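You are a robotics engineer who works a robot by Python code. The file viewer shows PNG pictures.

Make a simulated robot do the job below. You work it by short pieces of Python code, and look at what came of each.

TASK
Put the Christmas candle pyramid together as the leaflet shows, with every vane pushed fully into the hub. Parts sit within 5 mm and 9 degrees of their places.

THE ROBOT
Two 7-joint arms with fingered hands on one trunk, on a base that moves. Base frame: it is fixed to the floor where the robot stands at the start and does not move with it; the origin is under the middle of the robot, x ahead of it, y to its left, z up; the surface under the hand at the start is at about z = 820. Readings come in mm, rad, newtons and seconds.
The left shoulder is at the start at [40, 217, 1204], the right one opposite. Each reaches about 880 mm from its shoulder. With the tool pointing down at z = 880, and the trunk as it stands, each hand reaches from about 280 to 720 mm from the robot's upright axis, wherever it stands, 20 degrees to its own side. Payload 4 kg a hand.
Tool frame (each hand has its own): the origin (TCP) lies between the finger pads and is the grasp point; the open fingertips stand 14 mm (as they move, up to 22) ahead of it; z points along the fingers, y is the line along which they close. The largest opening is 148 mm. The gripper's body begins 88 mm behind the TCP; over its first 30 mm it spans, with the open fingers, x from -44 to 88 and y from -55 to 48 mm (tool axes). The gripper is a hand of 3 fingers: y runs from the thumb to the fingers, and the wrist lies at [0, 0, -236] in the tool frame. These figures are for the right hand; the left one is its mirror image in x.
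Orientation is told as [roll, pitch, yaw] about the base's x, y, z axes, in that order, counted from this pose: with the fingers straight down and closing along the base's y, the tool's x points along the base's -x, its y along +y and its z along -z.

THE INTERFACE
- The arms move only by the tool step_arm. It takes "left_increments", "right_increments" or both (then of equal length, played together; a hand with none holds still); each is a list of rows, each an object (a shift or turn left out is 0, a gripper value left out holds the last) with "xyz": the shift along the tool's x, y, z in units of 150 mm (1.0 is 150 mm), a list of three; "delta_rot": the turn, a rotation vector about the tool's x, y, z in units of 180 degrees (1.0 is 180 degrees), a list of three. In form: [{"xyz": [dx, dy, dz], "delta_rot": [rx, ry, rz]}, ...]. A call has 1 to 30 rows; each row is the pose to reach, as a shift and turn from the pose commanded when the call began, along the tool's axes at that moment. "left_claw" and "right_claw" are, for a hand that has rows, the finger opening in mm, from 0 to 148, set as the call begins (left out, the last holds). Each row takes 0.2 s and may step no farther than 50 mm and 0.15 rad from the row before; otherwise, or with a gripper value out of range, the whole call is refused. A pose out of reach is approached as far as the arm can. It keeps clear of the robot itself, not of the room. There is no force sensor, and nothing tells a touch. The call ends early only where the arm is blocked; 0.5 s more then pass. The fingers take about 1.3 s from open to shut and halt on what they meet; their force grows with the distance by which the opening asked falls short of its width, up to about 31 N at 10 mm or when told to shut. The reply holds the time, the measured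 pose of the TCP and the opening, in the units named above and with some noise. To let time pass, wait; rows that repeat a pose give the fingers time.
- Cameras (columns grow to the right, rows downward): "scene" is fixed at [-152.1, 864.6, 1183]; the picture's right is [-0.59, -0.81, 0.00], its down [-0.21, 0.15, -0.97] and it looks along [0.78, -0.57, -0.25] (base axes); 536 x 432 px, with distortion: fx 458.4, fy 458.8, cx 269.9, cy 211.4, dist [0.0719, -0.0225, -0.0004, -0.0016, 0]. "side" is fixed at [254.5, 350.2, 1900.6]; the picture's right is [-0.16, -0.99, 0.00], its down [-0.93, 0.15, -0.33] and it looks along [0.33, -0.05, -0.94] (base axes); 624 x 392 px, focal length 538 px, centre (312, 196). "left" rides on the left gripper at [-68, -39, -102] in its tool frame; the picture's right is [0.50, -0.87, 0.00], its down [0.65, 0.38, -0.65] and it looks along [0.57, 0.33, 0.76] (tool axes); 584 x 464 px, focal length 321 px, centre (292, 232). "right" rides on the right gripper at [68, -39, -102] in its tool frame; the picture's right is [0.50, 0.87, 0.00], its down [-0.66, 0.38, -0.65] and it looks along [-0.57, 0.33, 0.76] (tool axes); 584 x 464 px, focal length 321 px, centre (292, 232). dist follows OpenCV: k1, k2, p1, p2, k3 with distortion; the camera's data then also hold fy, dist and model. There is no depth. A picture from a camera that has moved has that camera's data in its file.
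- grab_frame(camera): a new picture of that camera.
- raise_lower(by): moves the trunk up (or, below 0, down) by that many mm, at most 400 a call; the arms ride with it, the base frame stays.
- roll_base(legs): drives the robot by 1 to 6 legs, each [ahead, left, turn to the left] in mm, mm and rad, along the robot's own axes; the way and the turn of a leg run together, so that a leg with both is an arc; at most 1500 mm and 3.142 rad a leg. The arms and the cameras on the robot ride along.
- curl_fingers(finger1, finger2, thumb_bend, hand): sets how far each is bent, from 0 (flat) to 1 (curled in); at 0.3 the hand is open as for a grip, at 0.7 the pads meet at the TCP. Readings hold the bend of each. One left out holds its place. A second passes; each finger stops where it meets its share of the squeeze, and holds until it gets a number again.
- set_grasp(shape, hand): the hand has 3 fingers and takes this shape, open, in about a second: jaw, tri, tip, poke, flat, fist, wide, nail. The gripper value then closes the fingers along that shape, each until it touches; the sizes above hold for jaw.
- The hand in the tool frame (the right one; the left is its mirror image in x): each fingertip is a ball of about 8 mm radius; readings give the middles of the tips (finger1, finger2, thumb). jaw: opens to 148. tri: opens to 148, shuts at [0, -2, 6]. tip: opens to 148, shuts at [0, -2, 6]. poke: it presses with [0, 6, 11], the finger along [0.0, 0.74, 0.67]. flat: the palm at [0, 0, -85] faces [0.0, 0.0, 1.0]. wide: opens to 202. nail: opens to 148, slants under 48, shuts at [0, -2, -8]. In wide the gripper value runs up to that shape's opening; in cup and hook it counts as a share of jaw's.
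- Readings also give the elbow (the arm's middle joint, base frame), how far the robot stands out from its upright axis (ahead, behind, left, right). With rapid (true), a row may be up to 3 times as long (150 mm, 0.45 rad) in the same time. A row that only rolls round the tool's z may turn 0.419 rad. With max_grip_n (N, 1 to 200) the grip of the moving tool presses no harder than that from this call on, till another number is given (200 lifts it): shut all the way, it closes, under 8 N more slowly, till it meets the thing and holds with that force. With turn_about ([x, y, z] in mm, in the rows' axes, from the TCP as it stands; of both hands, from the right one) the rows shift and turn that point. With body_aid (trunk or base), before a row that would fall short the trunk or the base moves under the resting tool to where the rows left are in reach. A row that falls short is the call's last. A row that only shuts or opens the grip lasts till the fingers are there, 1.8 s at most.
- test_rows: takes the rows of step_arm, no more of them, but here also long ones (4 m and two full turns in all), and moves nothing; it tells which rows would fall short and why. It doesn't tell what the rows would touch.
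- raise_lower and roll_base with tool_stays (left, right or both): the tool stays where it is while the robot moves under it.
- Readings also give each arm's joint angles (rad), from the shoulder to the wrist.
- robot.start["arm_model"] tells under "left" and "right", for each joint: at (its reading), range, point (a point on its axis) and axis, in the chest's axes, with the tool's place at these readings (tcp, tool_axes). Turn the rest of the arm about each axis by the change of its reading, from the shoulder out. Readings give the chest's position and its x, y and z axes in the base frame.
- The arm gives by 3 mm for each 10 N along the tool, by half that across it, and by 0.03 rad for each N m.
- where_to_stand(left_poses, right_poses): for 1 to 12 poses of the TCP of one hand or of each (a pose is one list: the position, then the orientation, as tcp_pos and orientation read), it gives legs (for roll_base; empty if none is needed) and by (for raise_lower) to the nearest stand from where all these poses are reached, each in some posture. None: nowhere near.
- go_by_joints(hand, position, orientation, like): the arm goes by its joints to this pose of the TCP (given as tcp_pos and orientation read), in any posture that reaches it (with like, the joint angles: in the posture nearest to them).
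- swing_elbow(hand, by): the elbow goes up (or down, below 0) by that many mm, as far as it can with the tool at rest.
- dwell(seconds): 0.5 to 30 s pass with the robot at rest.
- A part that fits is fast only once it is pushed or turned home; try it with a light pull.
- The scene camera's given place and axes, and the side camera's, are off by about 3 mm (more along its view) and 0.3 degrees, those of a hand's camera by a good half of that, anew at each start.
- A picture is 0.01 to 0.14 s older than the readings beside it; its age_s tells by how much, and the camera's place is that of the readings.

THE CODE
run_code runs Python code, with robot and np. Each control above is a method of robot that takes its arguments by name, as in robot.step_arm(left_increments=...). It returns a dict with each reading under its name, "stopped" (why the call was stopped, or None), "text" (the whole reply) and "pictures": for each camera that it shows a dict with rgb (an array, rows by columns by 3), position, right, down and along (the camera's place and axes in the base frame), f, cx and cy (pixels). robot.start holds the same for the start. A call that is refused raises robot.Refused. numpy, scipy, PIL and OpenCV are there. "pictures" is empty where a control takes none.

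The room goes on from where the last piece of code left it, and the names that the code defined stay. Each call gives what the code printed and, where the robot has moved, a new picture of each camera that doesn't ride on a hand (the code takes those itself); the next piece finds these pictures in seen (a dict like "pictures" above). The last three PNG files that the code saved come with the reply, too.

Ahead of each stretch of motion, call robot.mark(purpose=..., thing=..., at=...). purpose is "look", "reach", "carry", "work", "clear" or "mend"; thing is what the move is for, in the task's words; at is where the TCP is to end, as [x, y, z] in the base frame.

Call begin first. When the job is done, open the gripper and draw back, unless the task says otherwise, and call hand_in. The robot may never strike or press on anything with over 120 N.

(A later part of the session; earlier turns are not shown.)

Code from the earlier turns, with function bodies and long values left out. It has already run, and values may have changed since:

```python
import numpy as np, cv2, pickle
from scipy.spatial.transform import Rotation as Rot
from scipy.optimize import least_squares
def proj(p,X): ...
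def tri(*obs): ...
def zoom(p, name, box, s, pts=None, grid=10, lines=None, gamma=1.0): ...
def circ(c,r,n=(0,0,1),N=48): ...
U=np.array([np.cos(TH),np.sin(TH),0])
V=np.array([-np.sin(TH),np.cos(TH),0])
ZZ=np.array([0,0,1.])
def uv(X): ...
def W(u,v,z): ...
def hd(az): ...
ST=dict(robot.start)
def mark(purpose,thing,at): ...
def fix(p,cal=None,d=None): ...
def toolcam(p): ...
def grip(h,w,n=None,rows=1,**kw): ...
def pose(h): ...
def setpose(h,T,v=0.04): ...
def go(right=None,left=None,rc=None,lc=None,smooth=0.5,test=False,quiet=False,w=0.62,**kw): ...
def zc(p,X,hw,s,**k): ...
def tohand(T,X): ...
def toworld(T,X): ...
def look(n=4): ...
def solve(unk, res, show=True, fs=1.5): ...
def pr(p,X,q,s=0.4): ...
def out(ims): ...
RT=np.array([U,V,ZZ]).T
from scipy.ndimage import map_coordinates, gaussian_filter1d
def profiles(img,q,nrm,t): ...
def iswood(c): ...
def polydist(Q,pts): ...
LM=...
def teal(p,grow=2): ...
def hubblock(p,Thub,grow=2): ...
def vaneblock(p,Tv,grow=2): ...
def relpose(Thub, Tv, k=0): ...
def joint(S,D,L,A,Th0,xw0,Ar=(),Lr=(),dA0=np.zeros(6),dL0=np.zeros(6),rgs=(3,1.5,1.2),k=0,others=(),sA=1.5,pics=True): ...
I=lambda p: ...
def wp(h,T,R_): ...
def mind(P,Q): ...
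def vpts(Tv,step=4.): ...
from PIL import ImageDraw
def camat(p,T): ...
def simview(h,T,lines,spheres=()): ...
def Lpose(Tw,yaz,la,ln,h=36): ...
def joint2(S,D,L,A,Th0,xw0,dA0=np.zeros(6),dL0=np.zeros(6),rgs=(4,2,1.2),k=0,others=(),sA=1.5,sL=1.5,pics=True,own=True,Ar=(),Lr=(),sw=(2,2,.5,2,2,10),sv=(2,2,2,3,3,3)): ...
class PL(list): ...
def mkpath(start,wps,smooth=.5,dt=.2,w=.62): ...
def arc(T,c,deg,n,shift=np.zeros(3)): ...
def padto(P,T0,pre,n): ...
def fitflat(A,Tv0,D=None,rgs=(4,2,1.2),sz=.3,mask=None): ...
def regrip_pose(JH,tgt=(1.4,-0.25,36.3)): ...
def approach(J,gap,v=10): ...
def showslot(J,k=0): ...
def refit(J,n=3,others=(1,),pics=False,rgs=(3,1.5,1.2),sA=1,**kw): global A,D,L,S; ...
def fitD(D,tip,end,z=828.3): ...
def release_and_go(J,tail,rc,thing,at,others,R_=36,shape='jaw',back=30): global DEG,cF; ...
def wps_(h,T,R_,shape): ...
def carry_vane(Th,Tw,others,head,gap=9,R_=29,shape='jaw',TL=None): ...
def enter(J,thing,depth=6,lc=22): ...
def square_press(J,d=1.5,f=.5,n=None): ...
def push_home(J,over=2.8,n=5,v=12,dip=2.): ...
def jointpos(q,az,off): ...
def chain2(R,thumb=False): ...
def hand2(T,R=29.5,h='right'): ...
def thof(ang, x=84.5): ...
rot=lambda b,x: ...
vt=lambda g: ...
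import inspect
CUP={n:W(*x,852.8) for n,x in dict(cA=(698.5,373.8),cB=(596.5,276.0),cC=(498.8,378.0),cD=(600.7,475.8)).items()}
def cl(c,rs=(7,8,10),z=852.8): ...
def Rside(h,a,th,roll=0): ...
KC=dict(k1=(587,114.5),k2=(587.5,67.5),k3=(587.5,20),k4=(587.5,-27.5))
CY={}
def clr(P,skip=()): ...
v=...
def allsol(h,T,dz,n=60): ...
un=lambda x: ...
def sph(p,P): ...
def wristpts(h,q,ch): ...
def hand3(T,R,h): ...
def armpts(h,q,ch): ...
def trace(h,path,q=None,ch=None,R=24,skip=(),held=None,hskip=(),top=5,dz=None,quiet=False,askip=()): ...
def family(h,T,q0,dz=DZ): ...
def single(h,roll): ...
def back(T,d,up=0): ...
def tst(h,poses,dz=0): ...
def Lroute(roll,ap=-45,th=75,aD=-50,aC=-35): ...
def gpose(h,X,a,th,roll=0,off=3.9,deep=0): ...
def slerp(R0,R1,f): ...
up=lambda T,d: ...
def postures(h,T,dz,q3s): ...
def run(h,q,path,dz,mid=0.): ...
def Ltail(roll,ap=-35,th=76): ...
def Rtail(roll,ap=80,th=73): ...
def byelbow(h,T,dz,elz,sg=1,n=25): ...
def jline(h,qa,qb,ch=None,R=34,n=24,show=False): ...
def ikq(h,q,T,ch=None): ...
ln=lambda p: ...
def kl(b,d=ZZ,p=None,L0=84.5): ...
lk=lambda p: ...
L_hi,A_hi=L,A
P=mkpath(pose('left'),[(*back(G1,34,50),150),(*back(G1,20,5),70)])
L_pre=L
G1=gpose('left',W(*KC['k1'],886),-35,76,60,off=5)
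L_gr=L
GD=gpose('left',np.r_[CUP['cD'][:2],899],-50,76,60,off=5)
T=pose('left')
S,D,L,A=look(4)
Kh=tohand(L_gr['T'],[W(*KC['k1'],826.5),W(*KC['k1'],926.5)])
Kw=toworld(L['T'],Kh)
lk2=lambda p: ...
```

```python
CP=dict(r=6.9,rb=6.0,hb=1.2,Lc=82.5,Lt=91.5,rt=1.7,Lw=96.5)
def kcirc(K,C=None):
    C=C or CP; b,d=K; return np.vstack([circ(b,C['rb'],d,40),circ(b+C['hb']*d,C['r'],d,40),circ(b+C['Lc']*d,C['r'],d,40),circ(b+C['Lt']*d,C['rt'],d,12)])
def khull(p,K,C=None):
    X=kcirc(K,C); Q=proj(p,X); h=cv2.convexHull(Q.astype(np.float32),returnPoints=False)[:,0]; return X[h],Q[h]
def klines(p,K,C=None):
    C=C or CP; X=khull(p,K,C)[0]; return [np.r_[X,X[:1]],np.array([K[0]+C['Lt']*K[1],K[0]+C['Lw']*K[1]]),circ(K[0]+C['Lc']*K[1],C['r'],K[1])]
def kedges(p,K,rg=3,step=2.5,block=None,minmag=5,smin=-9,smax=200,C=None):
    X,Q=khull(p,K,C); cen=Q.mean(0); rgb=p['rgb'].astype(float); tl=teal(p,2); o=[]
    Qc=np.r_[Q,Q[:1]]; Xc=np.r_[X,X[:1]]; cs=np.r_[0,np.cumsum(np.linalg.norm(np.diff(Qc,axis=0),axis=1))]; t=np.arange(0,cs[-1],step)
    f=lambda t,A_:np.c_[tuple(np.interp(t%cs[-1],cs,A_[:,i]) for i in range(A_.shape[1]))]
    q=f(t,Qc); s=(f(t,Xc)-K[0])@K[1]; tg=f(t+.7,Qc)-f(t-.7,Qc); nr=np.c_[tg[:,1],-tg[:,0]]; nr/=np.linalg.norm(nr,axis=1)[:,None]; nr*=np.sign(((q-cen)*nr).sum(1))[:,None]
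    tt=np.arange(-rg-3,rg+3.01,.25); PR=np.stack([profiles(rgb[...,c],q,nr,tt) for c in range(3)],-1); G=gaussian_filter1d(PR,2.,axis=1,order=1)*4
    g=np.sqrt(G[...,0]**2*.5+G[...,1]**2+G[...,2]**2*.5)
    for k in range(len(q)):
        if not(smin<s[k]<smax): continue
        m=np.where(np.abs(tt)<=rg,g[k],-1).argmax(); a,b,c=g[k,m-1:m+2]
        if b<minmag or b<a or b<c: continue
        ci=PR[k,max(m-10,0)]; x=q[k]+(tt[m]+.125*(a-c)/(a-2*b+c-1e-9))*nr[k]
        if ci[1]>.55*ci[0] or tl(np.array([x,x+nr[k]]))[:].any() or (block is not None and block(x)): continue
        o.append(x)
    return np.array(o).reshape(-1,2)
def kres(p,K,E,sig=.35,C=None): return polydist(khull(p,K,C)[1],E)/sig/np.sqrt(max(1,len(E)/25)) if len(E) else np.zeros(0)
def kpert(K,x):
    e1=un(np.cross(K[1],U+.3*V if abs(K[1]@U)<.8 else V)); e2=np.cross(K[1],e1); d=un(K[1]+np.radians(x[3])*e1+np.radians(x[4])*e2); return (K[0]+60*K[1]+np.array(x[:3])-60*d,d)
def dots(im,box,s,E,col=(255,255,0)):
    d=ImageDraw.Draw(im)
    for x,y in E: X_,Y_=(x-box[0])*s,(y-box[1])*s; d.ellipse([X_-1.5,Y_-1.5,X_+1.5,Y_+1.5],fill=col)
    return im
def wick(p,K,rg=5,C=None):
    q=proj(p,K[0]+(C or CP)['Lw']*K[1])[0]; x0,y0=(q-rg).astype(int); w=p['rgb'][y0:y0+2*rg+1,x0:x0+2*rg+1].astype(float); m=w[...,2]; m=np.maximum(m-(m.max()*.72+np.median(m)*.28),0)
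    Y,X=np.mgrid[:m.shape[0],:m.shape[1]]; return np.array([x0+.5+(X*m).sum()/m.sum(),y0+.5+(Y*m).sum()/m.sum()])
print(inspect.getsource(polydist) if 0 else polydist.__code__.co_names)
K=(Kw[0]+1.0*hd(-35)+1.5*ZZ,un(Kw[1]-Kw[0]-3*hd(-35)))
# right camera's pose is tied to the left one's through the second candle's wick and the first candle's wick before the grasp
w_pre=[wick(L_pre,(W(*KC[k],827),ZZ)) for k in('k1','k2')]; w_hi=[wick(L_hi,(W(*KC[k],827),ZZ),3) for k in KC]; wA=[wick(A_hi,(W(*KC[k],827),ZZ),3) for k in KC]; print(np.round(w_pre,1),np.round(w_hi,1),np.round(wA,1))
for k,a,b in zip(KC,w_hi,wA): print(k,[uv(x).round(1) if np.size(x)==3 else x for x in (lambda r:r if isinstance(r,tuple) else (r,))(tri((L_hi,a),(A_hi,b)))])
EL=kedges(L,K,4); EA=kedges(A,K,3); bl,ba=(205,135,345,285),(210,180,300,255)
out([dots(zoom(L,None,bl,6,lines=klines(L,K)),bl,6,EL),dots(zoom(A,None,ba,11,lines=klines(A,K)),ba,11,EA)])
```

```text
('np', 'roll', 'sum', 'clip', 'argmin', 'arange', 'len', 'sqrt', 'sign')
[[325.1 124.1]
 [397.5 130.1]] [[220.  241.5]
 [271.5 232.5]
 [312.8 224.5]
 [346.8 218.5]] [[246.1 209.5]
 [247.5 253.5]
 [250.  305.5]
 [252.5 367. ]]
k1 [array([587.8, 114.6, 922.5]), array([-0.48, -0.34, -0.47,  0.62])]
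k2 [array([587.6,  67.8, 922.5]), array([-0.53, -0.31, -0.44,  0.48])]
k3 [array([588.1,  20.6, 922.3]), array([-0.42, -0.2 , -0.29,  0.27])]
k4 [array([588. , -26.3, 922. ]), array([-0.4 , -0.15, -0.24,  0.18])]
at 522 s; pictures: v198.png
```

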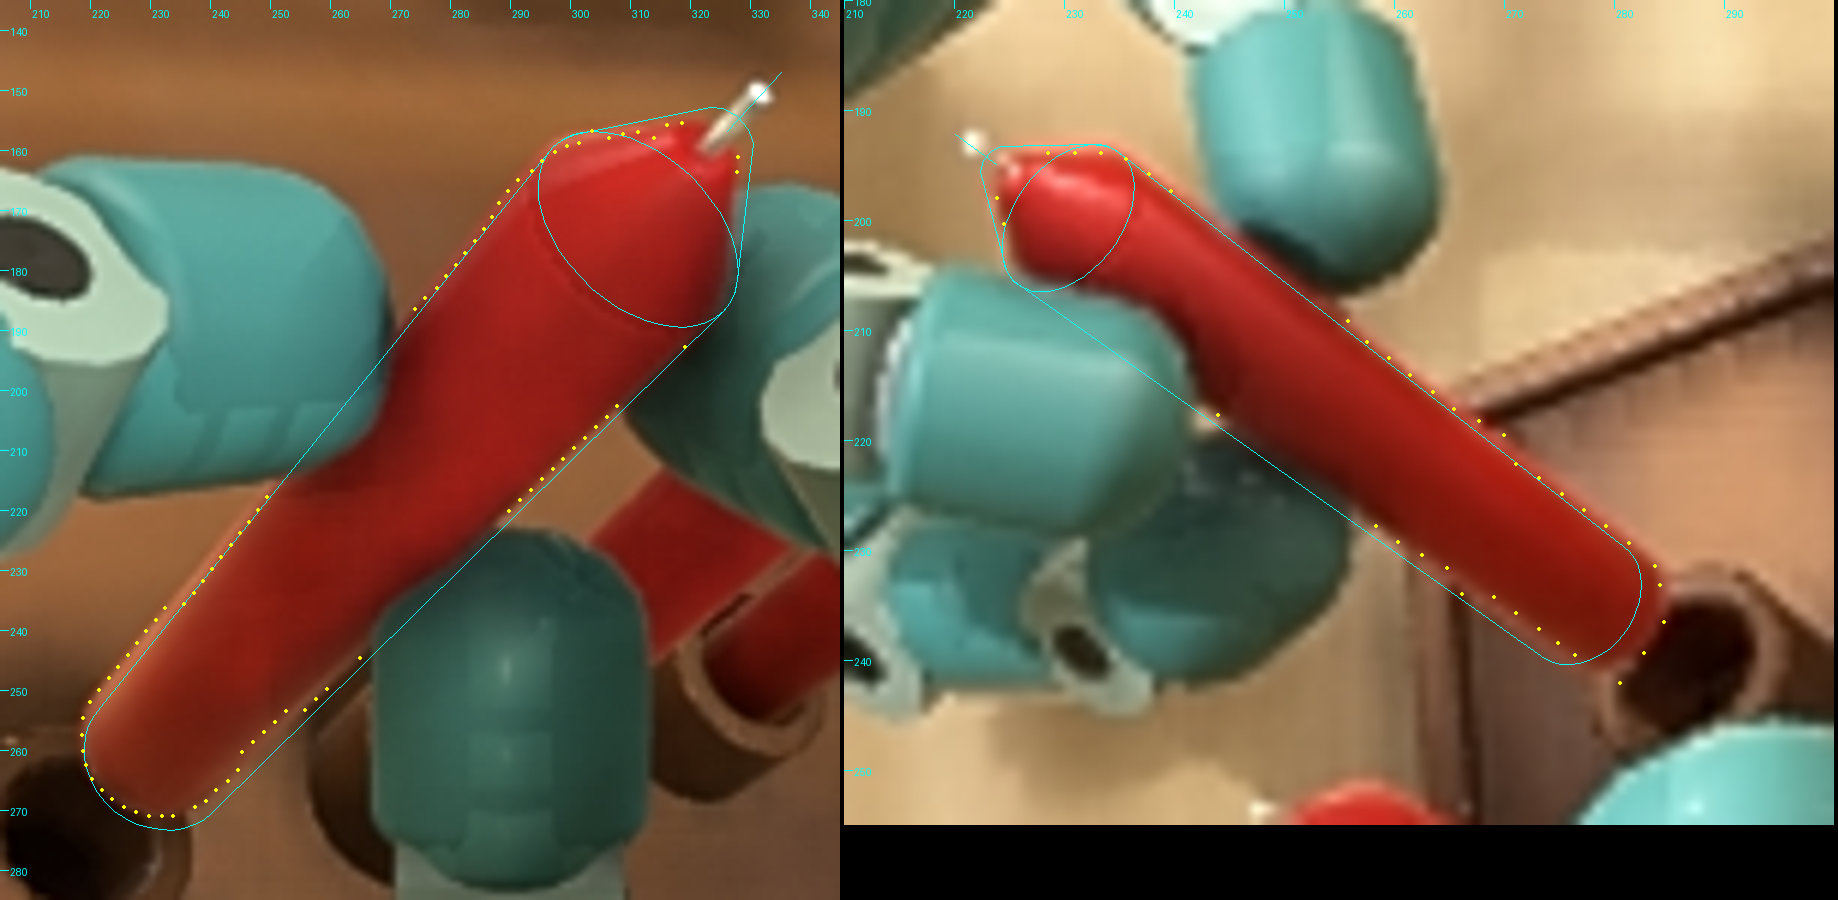

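```python
WK={'k1':W(587.8,114.6,922.5),'k2':W(587.6,67.8,922.5),'k3':W(588.1,20.6,922.3),'k4':W(588,-26.3,922)}
hc=W(587.2,114.5,841.5)
print([proj(L,WK[k])[0].round(1) for k in WK])
out([zc(L,hc,26,14,lines=[circ(hc,12),circ(hc,8.3)],gamma=.6),zc(A,hc,16,20,lines=[circ(hc,12),circ(hc,8.3)],gamma=.6),zoom(L,None,(340,120,480,240),4)])
```

```text
[array([282.2, 200.5]), array([357.7, 192.9]), array([409.5, 186.8]), array([447.4, 183.2])]
at 522 s; pictures: v199.png
```

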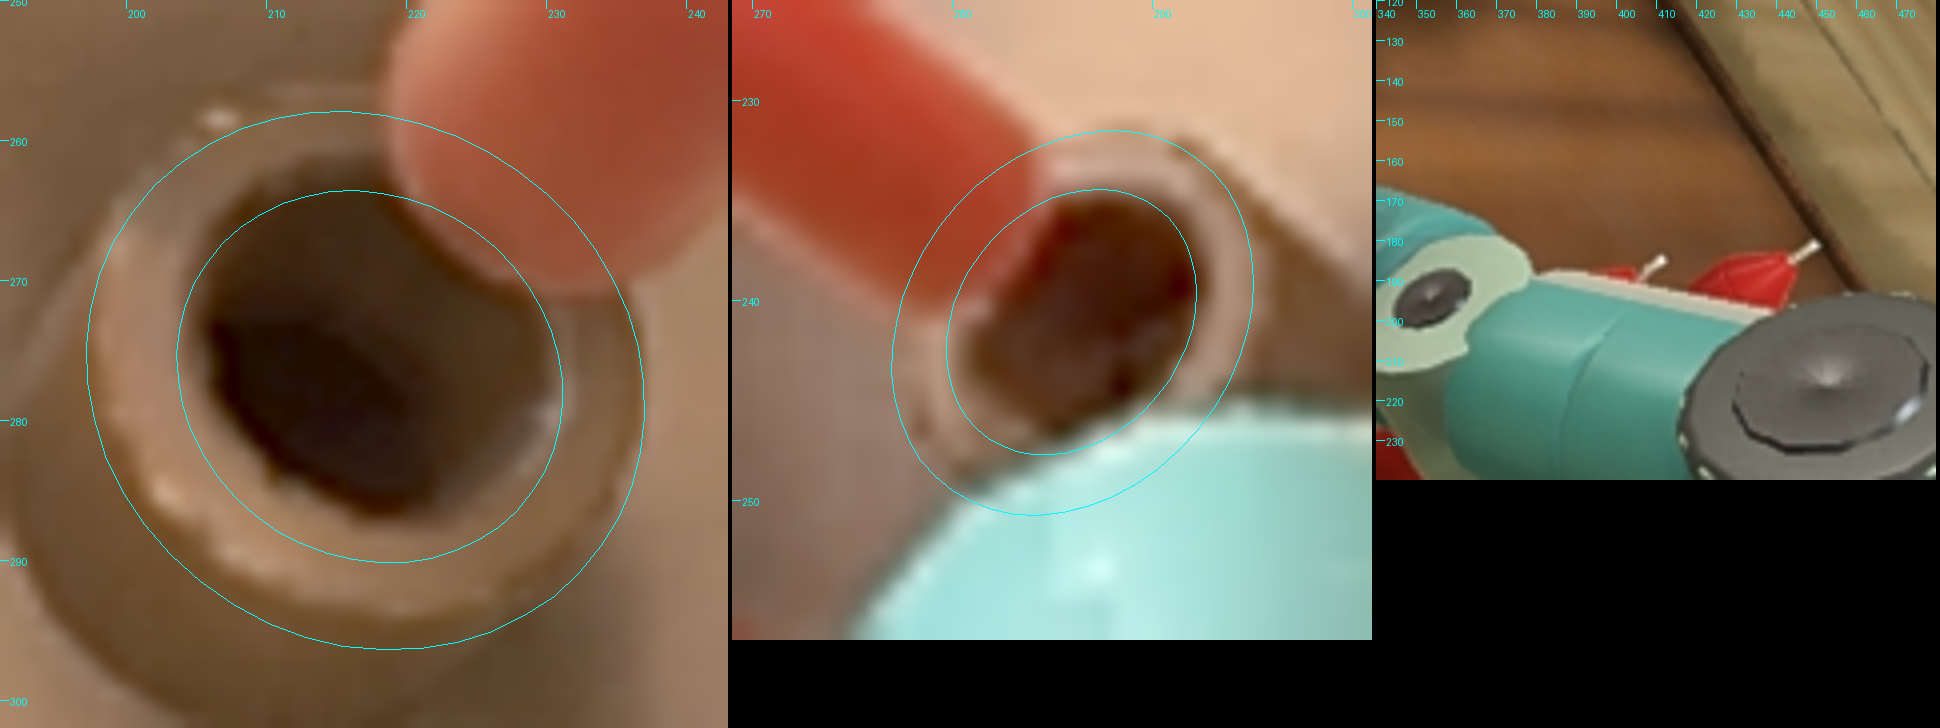

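```python
def wk(p,X,rg=3): return wick(p,(X-CP['Lw']*ZZ,ZZ),rg)
wL3=[wk(L,WK[k]+.5*ZZ,4) for k in('k3','k4')]; wA3=[wk(A,WK[k]) for k in('k3','k4')]; print(wL3,wA3)
Kc=K
for rg in (3,2,1.5):
    L_,A_=(L,A) if rg==3 else (fix(L,None,v['dL']),fix(A,None,v['dA']))
    C_=CP if rg==3 else C1
    EL=kedges(L_,Kc,rg,C=C_); EA=kedges(A_,Kc,rg,C=C_); wl,wa=wick(L_,Kc,6,C_),wick(A_,Kc,3,C_)
    def mk(v): return dict(r=v['r'],rb=v['r']-v['ch'],hb=v['ch'],Lc=v['Lc'],Lt=v['Lc']+v['cone'],rt=v['rt'],Lw=v['Lw'])
    def res(v):
        L_,A_=fix(L,None,v['dL']),fix(A,None,v['dA']); C=mk(v); K_=kpert(K,v['x']); w=K_[0]+C['Lw']*K_[1]
        return [kres(L_,K_,EL,.4,C),kres(A_,K_,EA,.4,C),pr(L_,w,wl,.5),pr(A_,w,wa,.4),pr(L_,v['h'],(217.6,274.6),.5),pr(A_,v['h'],(286.6,241.2),.5),pr(L_,v['w3'],wL3[0],.5),pr(A_,v['w3'],wA3[0],.5),pr(L_,v['w4'],wL3[1],.5),pr(A_,v['w4'],wA3[1],.5)]
    v=solve(dict(x=(np.zeros(5),[5]*5),r=(6.9,.3),ch=(.8,.5),Lc=(83,3),cone=(8,2),rt=(1.7,.5),Lw=(96.5,3),dL=(np.zeros(6),[1,1,1,3,3,3]),dA=(np.zeros(6),[.7,.7,.7,3,3,3]),h=(hc,[.7]*3),w3=(WK['k3'],[.7]*3),w4=(WK['k4'],[.7]*3)),res,show=False)
    C1=mk(v); Kc=kpert(K,v['x'])
L_,A_=fix(L,None,v['dL']),fix(A,None,v['dA']); print({k:round(float(x),2) for k,x in C1.items()},uv(v['dL'][:3]),uv(v['dA'][:3]),[float(np.sqrt((r**2).mean()).round(2)) for r in res(v)])
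Kh=(tohand(L_['T'],Kc[0])[0],L_['T'][1].T@Kc[1]); print('bottom',uv(Kc[0]),'dir',uv(Kc[1]).round(3),'in hand',Kh)
out([dots(zoom(L_,None,bl,6,lines=klines(L_,Kc,C1)),bl,6,EL),dots(zoom(A_,None,ba,11,lines=klines(A_,Kc,C1)),ba,11,EA)])
```

```text
[array([411.32, 185.21]), array([449.5, 181.5])] [array([250.47, 305.5 ]), array([252.5 , 366.97])]
{'r': 6.69, 'rb': 5.89, 'hb': 0.8, 'Lc': 82.71, 'Lt': 91.24, 'rt': 1.87, 'Lw': 96.09} [-0.22 -0.14 -1.37] [-0.01  0.03  0.22] [0.84, 0.87, 0.41, 0.09, 0.49, 0.63, 0.1, 0.07, 0.15, 0.33]
bottom [588.8  113.29 859.49] dir [-0.05  0.03  1.  ] in hand (array([23.95, 52.03, 23.37]), array([-0.47, -0.83, -0.3 ]))
at 522 s; pictures: v200.png
```

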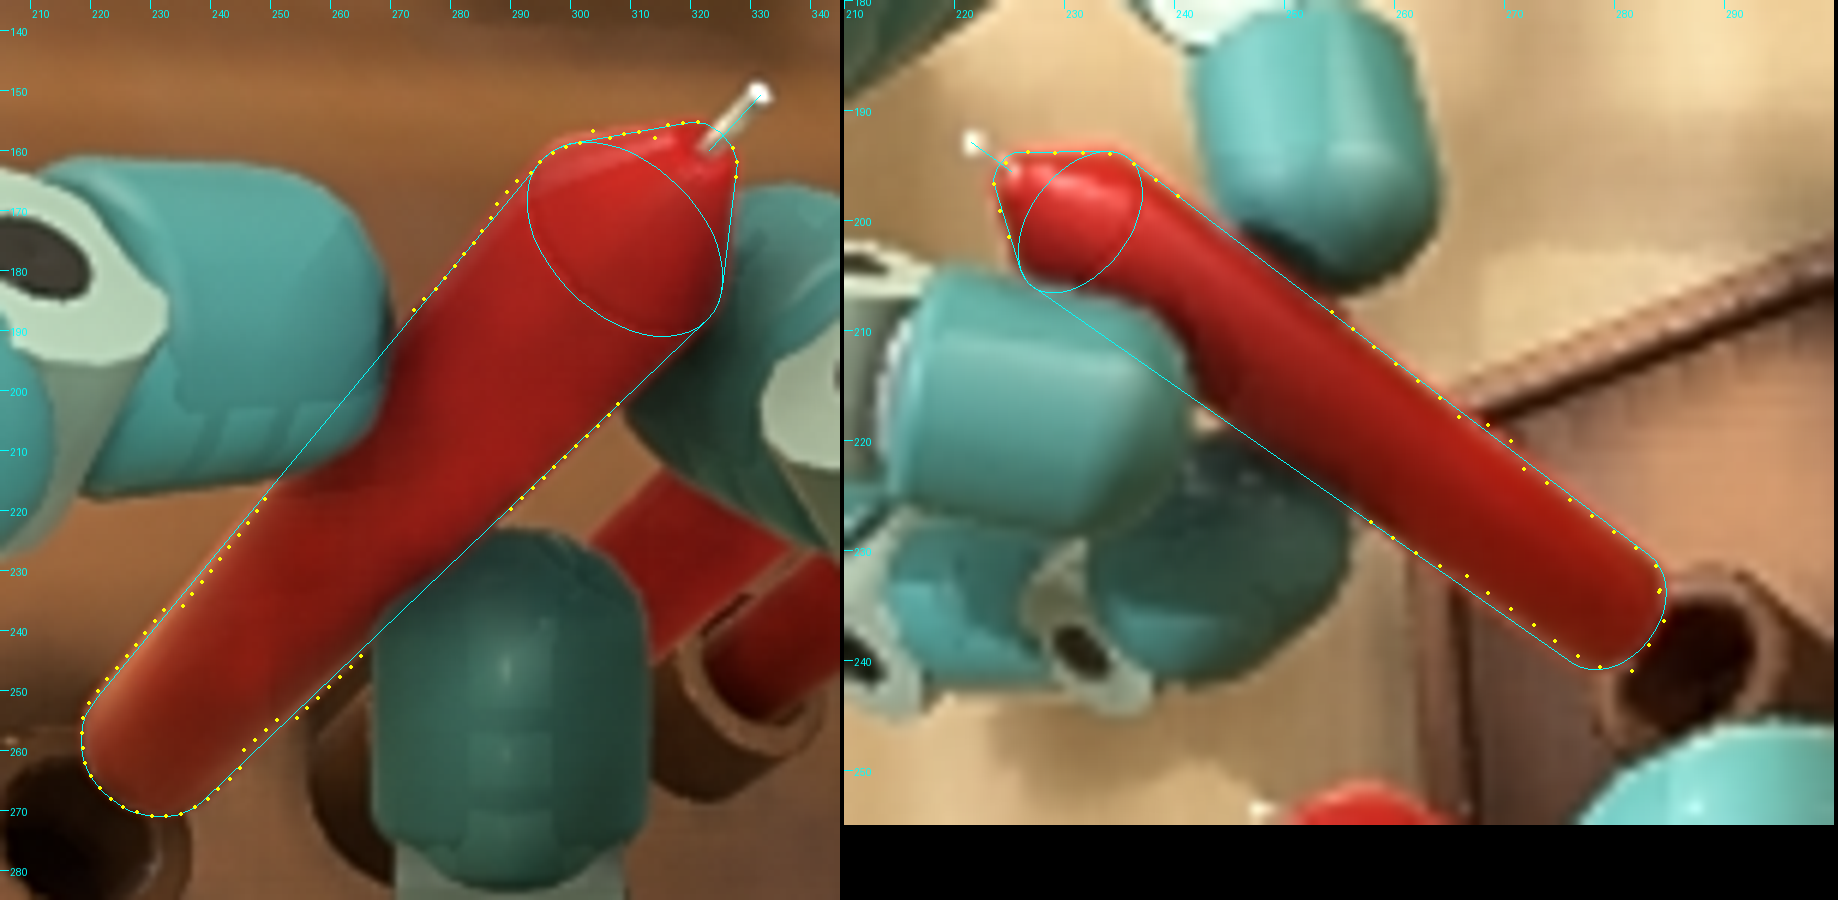

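```python
CP=dict(C1); setpose('left',L_['T'],0.2)
def kworld(T,Kh): return (toworld(T,Kh[0])[0],T[1]@Kh[1])
def kinhand(p,Kh0,rgs=(3,1.5),sv=(1.5,1.5,1.5,3,3),block=None,smin=-9,show=True):
    tc={**p,**toolcam(p)}; Kc=Kh0
    for rg in rgs:
        E=kedges(tc,Kc,rg,block=block,smin=smin); w=wick(tc,Kc,7)
        s=least_squares(lambda x:np.r_[kres(tc,kpert(Kh0,x),E,.4),pr(tc,kpert(Kh0,x)[0]+CP['Lw']*kpert(Kh0,x)[1],w,.5),x/np.array(sv)],np.zeros(5),loss='soft_l1'); Kc=kpert(Kh0,s.x)
    if show: print('edges',len(E),'rms',np.sqrt((s.fun[:-5]**2).mean()).round(2),'bottom',Kc[0].round(2),'dir',Kc[1].round(3),'moved',(Kc[0]-Kh0[0]).round(2),'wick',w.round(1))
    return Kc,E,tc
_=kinhand(L,Kh); _=kinhand(L,(Kh[0]+[1,-1,1.5],un(Kh[1]+[0,0,-.02])),sv=(3,3,3,5,5))
def overcup(h,Kh,c,zb,a,th=76,roll=60):
    R=Rside(h,a,th,roll); d=R@Kh[1]; ax_=np.cross(d,ZZ); R=Rot.from_rotvec(un(ax_)*np.arcsin(np.linalg.norm(ax_))).as_matrix()@R
    return (np.r_[c[:2],zb]-R@Kh[0],R)
HK=lambda Kh:np.array([np.r_[Kh[0]+s*Kh[1],7] for s in np.arange(7,92,10)])
HUBC=W(598.6,375.9,0); ring=lambda az,r:HUBC+r*hd(az)
T=pose('left'); HD=overcup('left',Kh,CUP['cD'],859,-50)
wps=[(*overcup('left',Kh,ring(245,200),872,-35),160),(*overcup('left',Kh,ring(205,152),872,-38),190),(*overcup('left',Kh,ring(160,150),872,-44),190),(*overcup('left',Kh,ring(118,145),870,-49),170),(*up(HD,6),100),(*HD,30)]
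P=mkpath(T,wps); Q=trace('left',P,R=19,held=HK(Kh),skip=('k1',),hskip=('k1',),top=8); print(Q[::3].round(2)); go(left=PL(P),test=True)
```

```text
edges 85 rms 0.81 bottom [23.79 51.75 23.11] dir [-0.47 -0.83 -0.3 ] moved [-0.16 -0.27 -0.26] wick [331.4 150.7]
edges 85 rms 0.82 bottom [23.88 51.88 23.23] dir [-0.47 -0.83 -0.3 ] moved [-1.07  0.85 -1.64] wick [331.4 150.7]
left 21 clear: [('held:cD', 6, 20), ('held:hk1', 18, 0), ('held:base', 20, 20), ('hand:figs', 22, 20), ('hand:vanes', 22, 5), ('hand:xendC', 24, 16), ('hand:k2', 25, 0), ('hand:postC', 28, 16)] 
    q [ 0.82  0.35 -1.04  0.98 -1.21  1.09 -2.43] el [ 185.  602. 1070.] err 0.0 min j5-7 [-1.26 -0.85 -2.43] max [-0.38  1.09 -1.57]
[[ 1.03 -0.1  -2.09  1.58 -0.45 -0.81 -1.57]
 [ 1.03  0.11 -2.06  1.85 -0.38 -0.85 -1.73]
 [ 1.05  0.42 -2.05  2.01 -0.57 -0.66 -1.76]
 [ 0.85  0.74 -1.65  1.93 -1.23 -0.01 -1.58]
 [ 0.64  0.69 -1.1   1.59 -1.15  0.73 -2.15]
 [ 0.77  0.51 -1.06  1.21 -1.15  1.02 -2.37]
 [ 0.82  0.37 -1.05  1.01 -1.19  1.07 -2.42]]
21 rows: ok
at 522 s; pictures: scene, side
```

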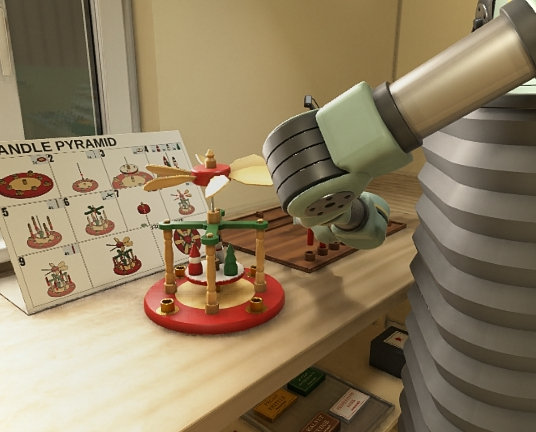

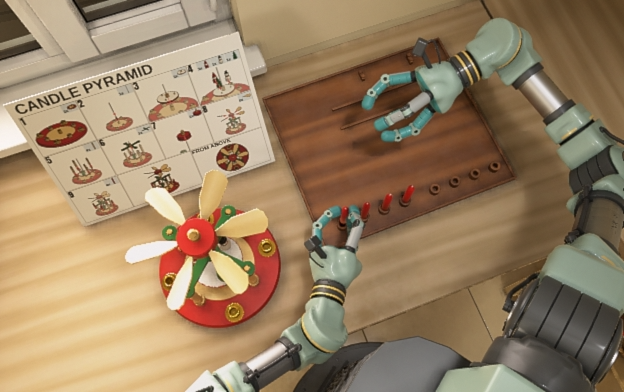

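```python
wps=[(*overcup('left',Kh,ring(243,218),872,-35),150),(*overcup('left',Kh,ring(205,176),872,-38),160),(*overcup('left',Kh,ring(160,168),872,-44),140),(*overcup('left',Kh,ring(118,152),870,-49),160),(*up(HD,7),100),(*HD,30)]
P=mkpath(T,wps); Q=trace('left',P,R=19,held=HK(Kh),skip=('k1',),hskip=('k1',),top=6)
go(left=PL(P)); print(ST['left_fingertips'])
del CY['k1']
S,D,L,A=look(4); Kh2,E,tc=kinhand(L,Kh); Kw=kworld(L['T'],Kh2)
def cupl(c): return [circ(np.r_[c[:2],853],10.5),circ(np.r_[c[:2],853],7.8),circ(np.r_[c[:2],839.5],18)]
q=proj(L,CUP['cD'])[0].astype(int); bl=(q[0]-40,q[1]-45,q[0]+40,q[1]+45)
out([I(L),zoom(L,None,bl,7,lines=klines(L,Kw)+cupl(CUP['cD'])),zoom(L,None,bl,7)])
```

```text
left 25 clear: [('held:cD', 6, 24), ('held:hk1', 18, 0), ('held:base', 20, 24), ('hand:figs', 22, 24), ('hand:vanes', 23, 21), ('hand:k2', 24, 0)] 
    q [ 0.82  0.35 -1.03  0.98 -1.22  1.09 -2.43] el [ 185.  602. 1070.] err 0.0 min j5-7 [-1.29 -0.89 -2.43] max [-0.36  1.09 -1.57]
left uv [592.56 477.08 920.06] xyz [477.33 592.36 920.06] z [ 0.62 -0.73 -0.3 ] y [ 0.21  0.52 -0.83] w 21.2 q [ 1.31  0.31 -2.29  1.03 -2.24 -0.94  0.44] el [ 246.  638. 1192.] t 526.9
  raw miss [-0.98  0.5  -0.38] rot deg [ 0.18 -0.18  0.34] rows 25
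[[-15.2, 8.3, 4.5], [13.9, 8.4, 5.8], [-0.2, -15.8, 5.3]]
edges 75 rms 0.86 bottom [23.65 50.06 25.57] dir [-0.48 -0.8  -0.36] moved [-0.3  -1.97  2.2 ] wick [328.6 156.2]
at 527 s; pictures: scene, side, v201.png
```

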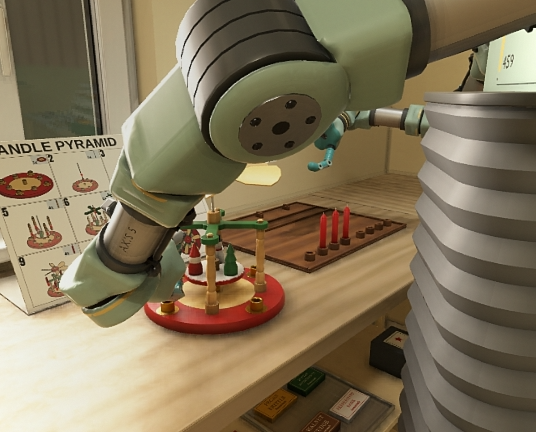

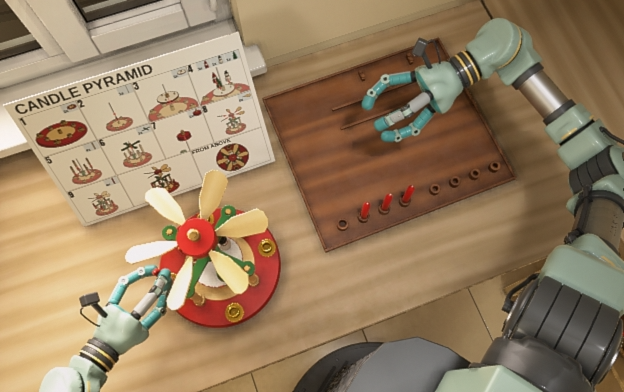

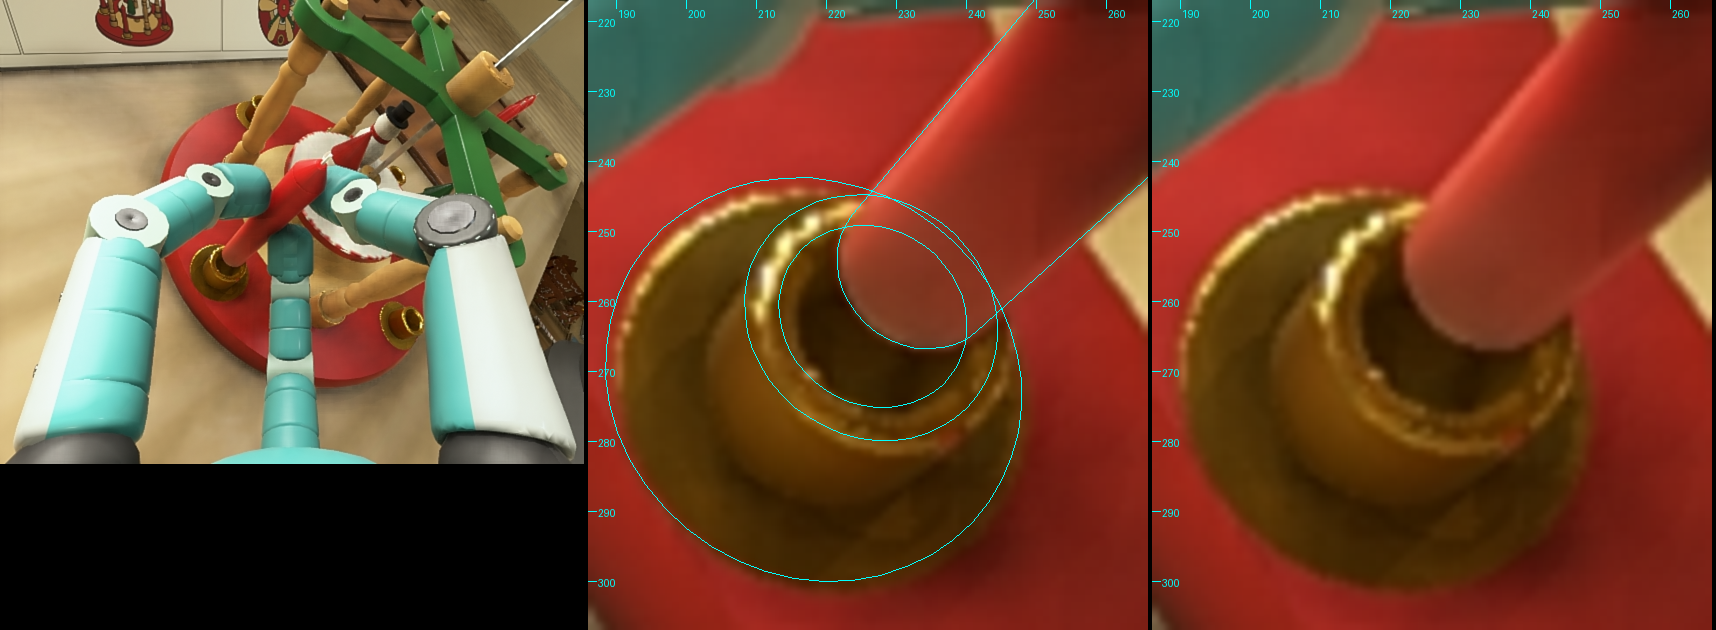

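```python
print(uv(Kw[0]),uv(Kw[1]).round(3))
out([zc(L,CUP['cD'],28,11,gamma=.7),zc(L,CUP['cC'],28,11,lines=cupl(CUP['cC']),gamma=.7),zc(L,CUP['cA'],20,15,lines=cupl(CUP['cA']),gamma=.7)])
out([zc(S,CUP['cD']+8*ZZ,18,16,lines=klines(S,Kw)+cupl(CUP['cD'])[:1]),zc(S,CUP['cD']+8*ZZ,18,16),zoom(L,None,(290,135,360,200),9,lines=klines(L,Kw))])
```

```text
[601.09 474.03 859.76] [-0.03  0.05  1.  ]
at 527 s; pictures: v202.png, v203.png
```

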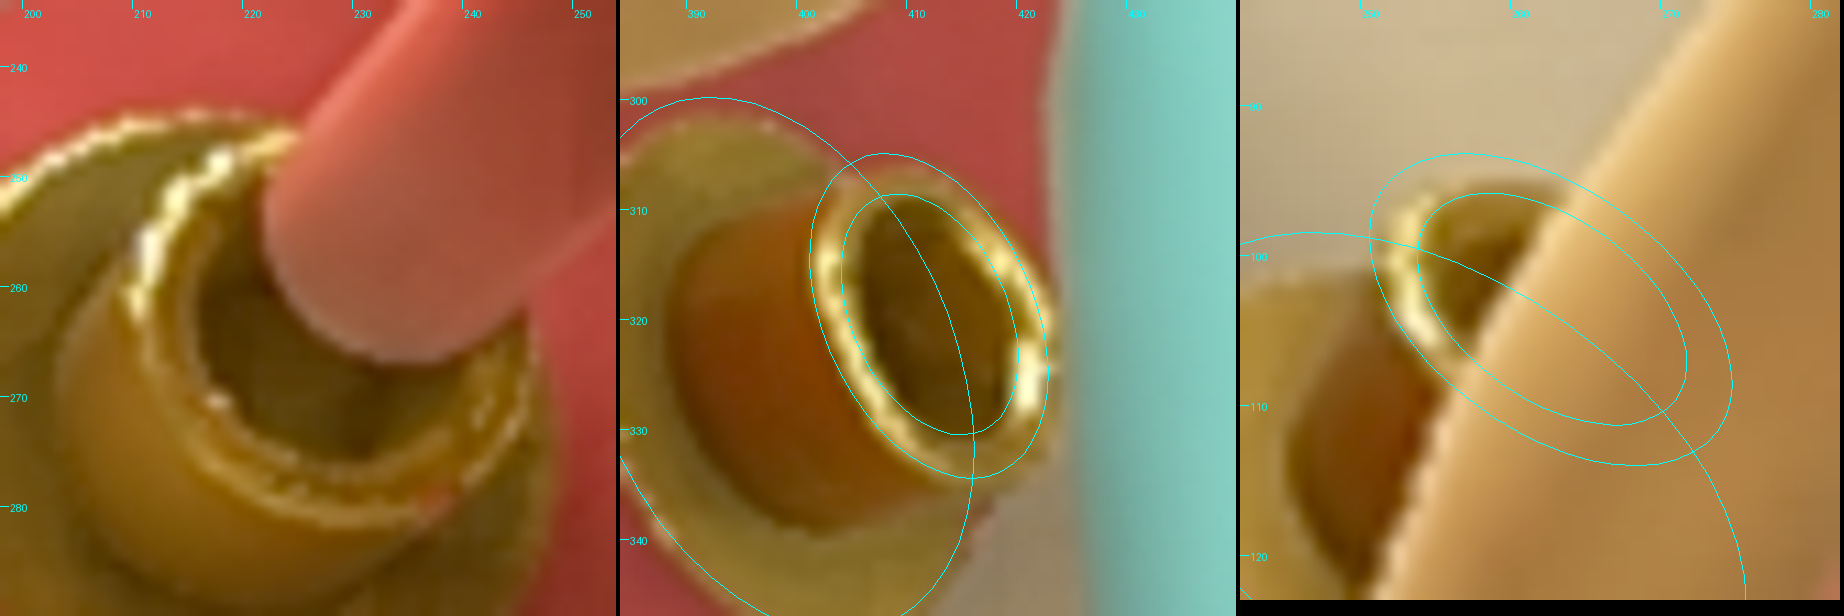

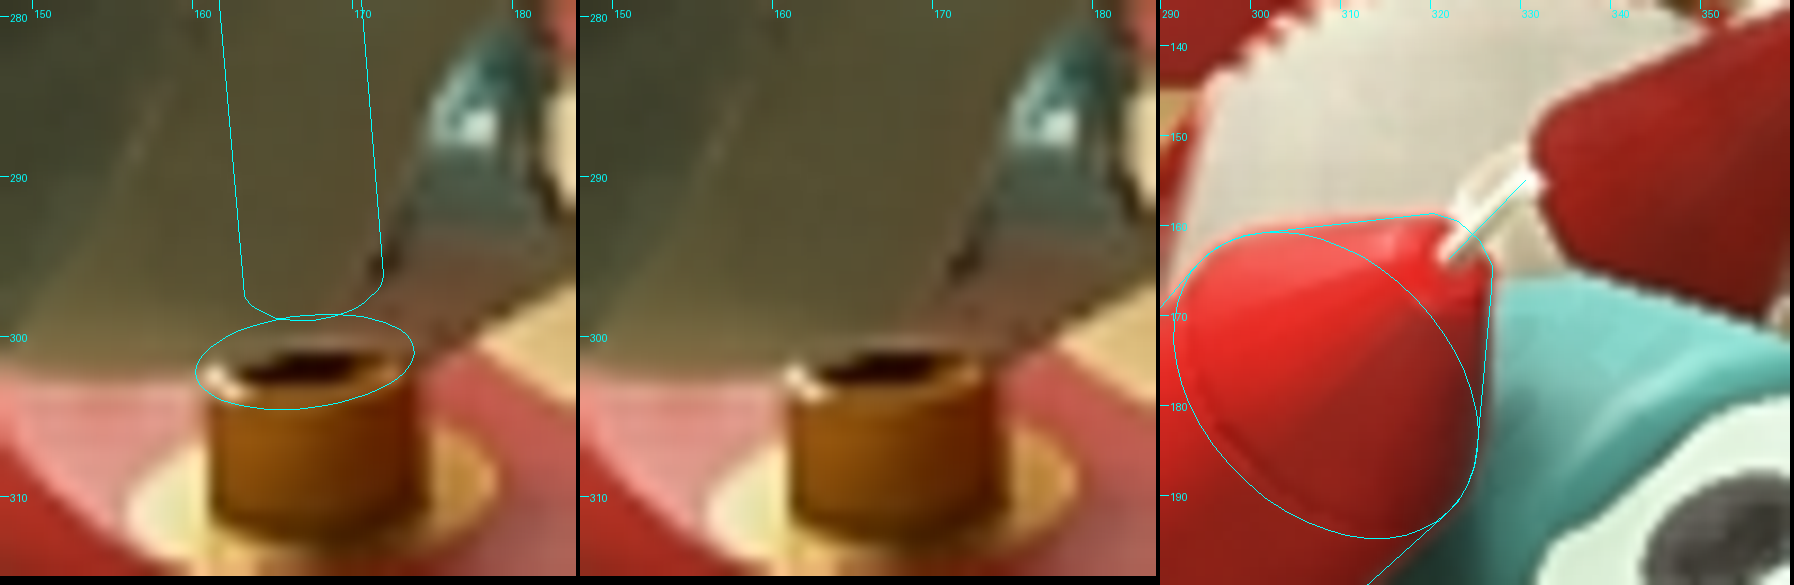

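```python
out([zc(L,LM[n],24,10,lines=[circ(LM[n],4.6)]) for n in('tA','tB','tC','tD') if 24<proj(L,LM[n])[0][1] or 1][:4])
print([(n,proj(L,LM[n])[0].round(1)) for n in LM])
```

```text
[('tA', array([445.3,  14.7])), ('tB', array([561.3, 157.6])), ('tC', array([514. , 224.5])), ('tD', array([338.6,  -3.6])), ('boss', array([497.6,  66.4]))]
at 527 s; pictures: v204.png
```

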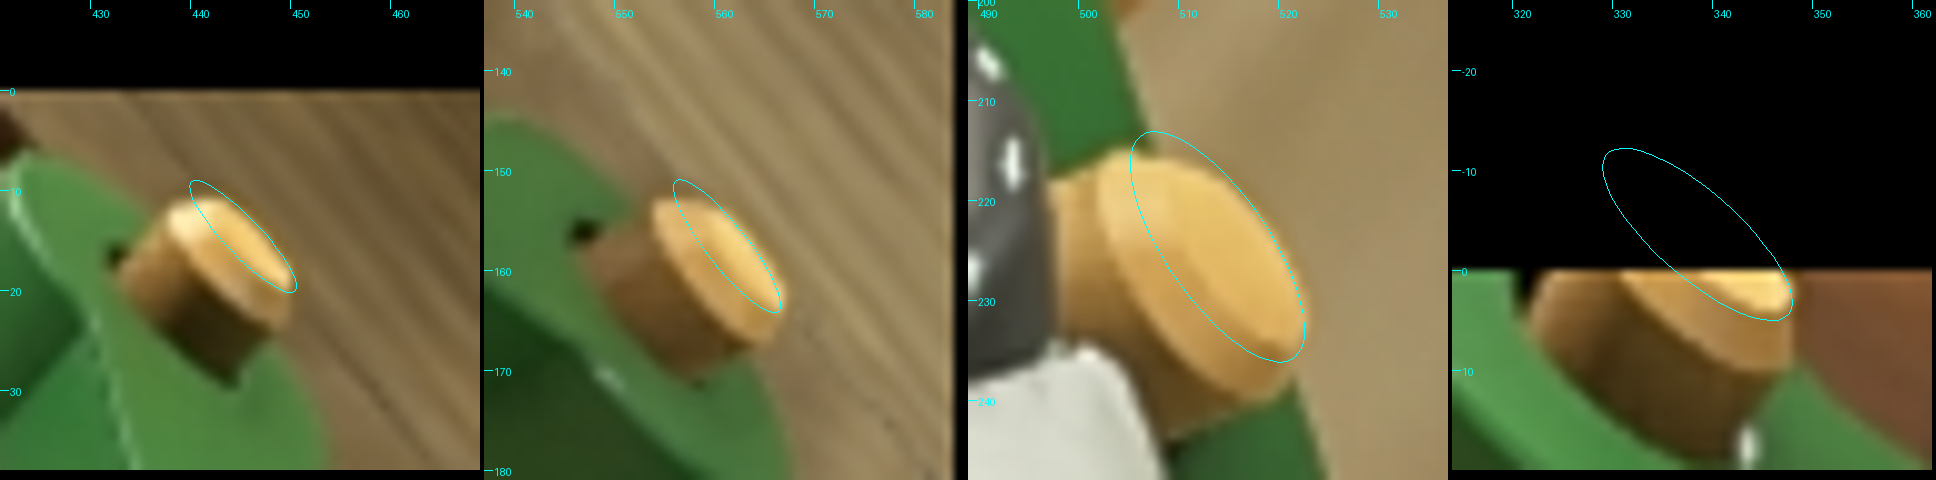

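```python
def camfix(p,cups,tops=(),extra=(),main=None,sp=.9):
    def res(v):
        p_=fix(p,None,v['d']); return [pr(p_,CUP[n],proj(p,CUP[n])[0]+np.array(o),.2 if n==main else .8) for n,o in cups.items()]+[pr(p_,LM[n]+RT@np.r_[v['fs'],0],q,1.) for n,q in dict(tops).items()]+[pr(p_,X,q,.8) for X,q in extra]
    v=solve(dict(d=(np.zeros(6),[sp]*3+[2.5]*3),fs=(np.zeros(2),[1.2,1.2])),res,show=False); print('corr',uv(v['d'][:3]),v['d'][3:].round(1),'frame',v['fs'].round(1),'res',[r.round(1).tolist() for r in res(v)]); return fix(p,None,v['d'])
L_=camfix(L,dict(cD=(1.75,1.45),cC=(.65,1.6),cA=(1.1,1.6)),dict(tA=(445.3,15.2),tB=(562.3,158.8),tC=(514.5,225.3)),main='cD')
Kw=kworld(L_['T'],Kh2); print('foot - cup',uv(Kw[0]-CUP['cD']),'dir',uv(Kw[1]).round(3))
```

```text
corr [1.12 0.46 0.13] [ 0.1 -0.7  0.7] frame [0.7 0.3] res [[-0.3, 0.0], [0.7, -0.5], [0.2, -0.4], [0.5, 0.4], [-0.6, -0.4], [0.1, 0.2]]
foot - cup [ 1.56 -1.31  7.1 ] dir [-0.03  0.05  1.  ]
at 527 s; pictures: none, as the robot has not moved
```

```python
def seat(h,p_,Kh,c,zs,speeds,lead=.4):
    setpose(h,p_['T'],0.05); T=pose(h); d=T[1]@Kh[1]; ax_=np.cross(d,ZZ); R=Rot.from_rotvec(un(ax_)*np.arcsin(np.linalg.norm(ax_))).as_matrix()@T[1]
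    f=R[:,2].copy(); f[2]=0; f=un(f); return mkpath(T,[(np.r_[c[:2],z]-R@Kh[0]-lead*f,R,v) for z,v in zip(zs,speeds)],.25)
P=seat('left',L_,Kh2,CUP['cD'],(855.5,842),(10,14)); print(len(P)); go(left=PL(P))
S,D,L,A=look(4); Kh3,E,tc=kinhand(L,Kh2,smin=18); Kw=kworld(L['T'],Kh3); print(uv(Kw[0]),uv(Kw[1]).round(3))
q=proj(L,CUP['cD'])[0].astype(int); bl=(q[0]-40,q[1]-45,q[0]+40,q[1]+45)
out([I(L),zoom(L,None,bl,7,lines=klines(L,Kw)+cupl(CUP['cD'])),zoom(L,None,bl,7)])
```

```text
10
left uv [593.6  475.95 902.95] xyz [478.58 591.48 902.95] z [ 0.61 -0.71 -0.36] y [ 0.19  0.56 -0.8 ] w 21.2 q [ 1.31  0.29 -2.33  1.01 -2.27 -0.9   0.44] el [ 256.  633. 1190.] t 529.3
  raw miss [-0.49  0.15  0.78] rot deg [-0.13  0.19 -0.31] rows 10
edges 46 rms 1.06 bottom [22.67 48.68 26.96] dir [-0.47 -0.8  -0.38] moved [-0.98 -1.38  1.39] wick [329.6 155.6]
[601.48 474.73 843.4 ] [-0.02  0.02  1.  ]
at 529 s; pictures: scene, side, v205.png
```

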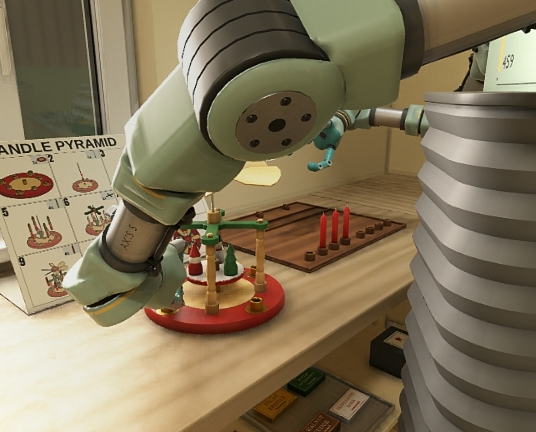

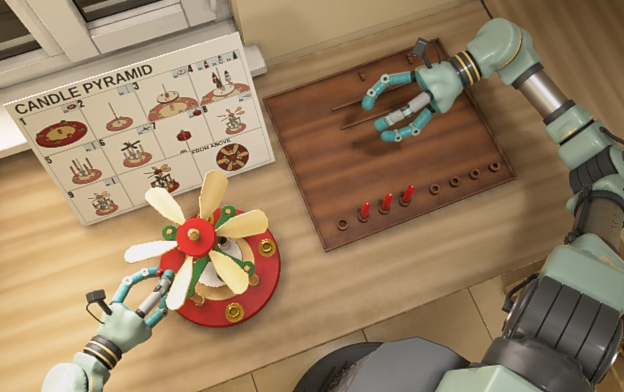

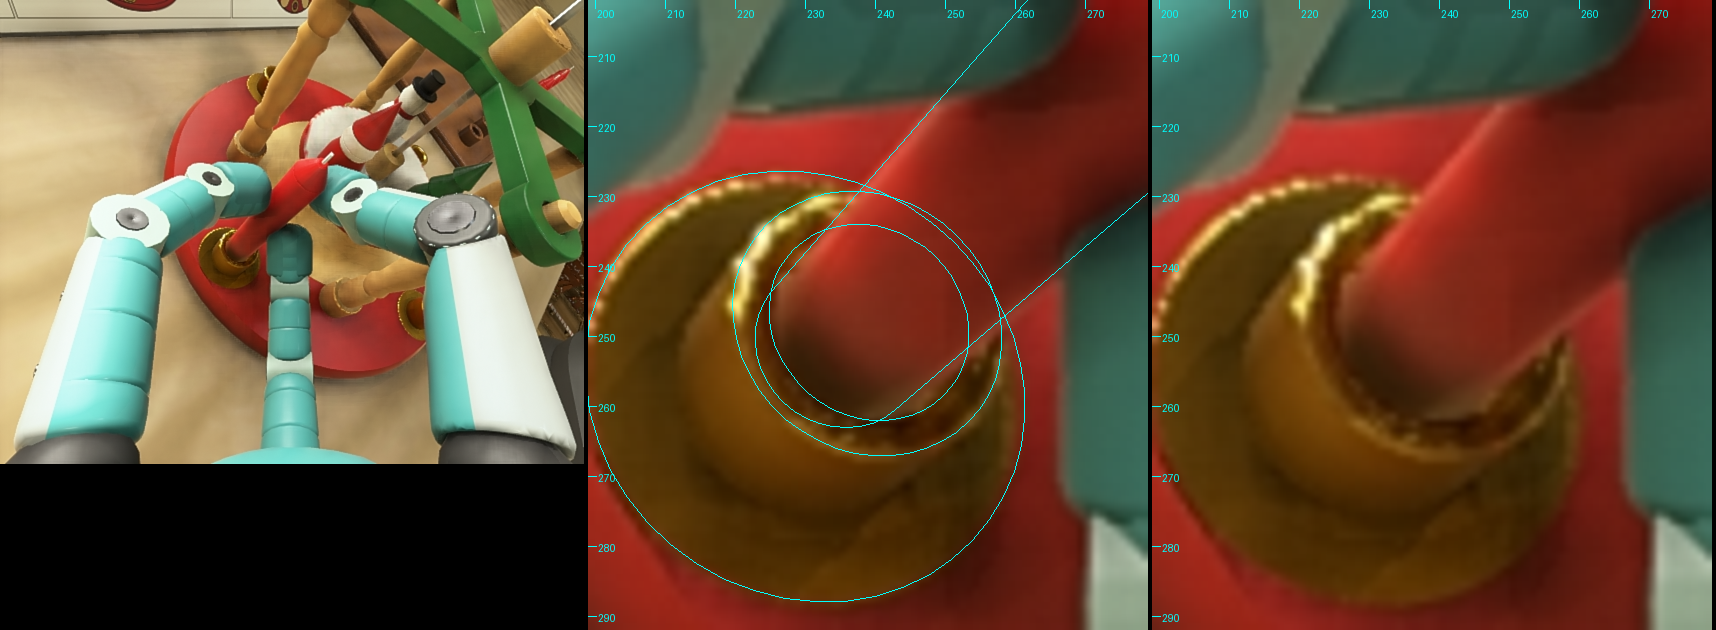

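```python
T=pose('left'); go(left=[(*up(T,-5.5),12)],smooth=.2)
S,D,L,A=look(4); Kh4,E,tc=kinhand(L,Kh3,smin=22,sv=(2,2,2,3,3)); L_=L; Kw=kworld(L['T'],Kh4); print(uv(Kw[0]),uv(Kw[1]).round(3),'slip',((Kh4[0]-Kh3[0])@Kh3[1]).round(2),'wick top',uv(Kw[0]+CP['Lw']*Kw[1]))
out([zoom(L,None,(200,130,360,290),5,lines=klines(L,Kw)+cupl(CUP['cD']))])
```

```text
left uv [593.79 475.9  898.34] xyz [478.78 591.47 898.34] z [ 0.6  -0.71 -0.36] y [ 0.19  0.56 -0.8 ] w 20.8 q [ 1.3   0.28 -2.33  0.99 -2.27 -0.92  0.44] el [ 254.  630. 1187.] t 530.4
  raw miss [ 0.48 -0.13  2.21] rot deg [-0.07  0.01 -0.23] rows 4
edges 34 rms 0.87 bottom [23.28 45.94 29.29] dir [-0.48 -0.78 -0.41] moved [ 0.61 -2.74  2.33] wick [332.3 152.6]
[602.08 471.17 839.87] [-0.02  0.06  1.  ] slip 1.0 wick top [600.25 476.63 935.78]
at 530 s; pictures: scene, side, v206.png
```

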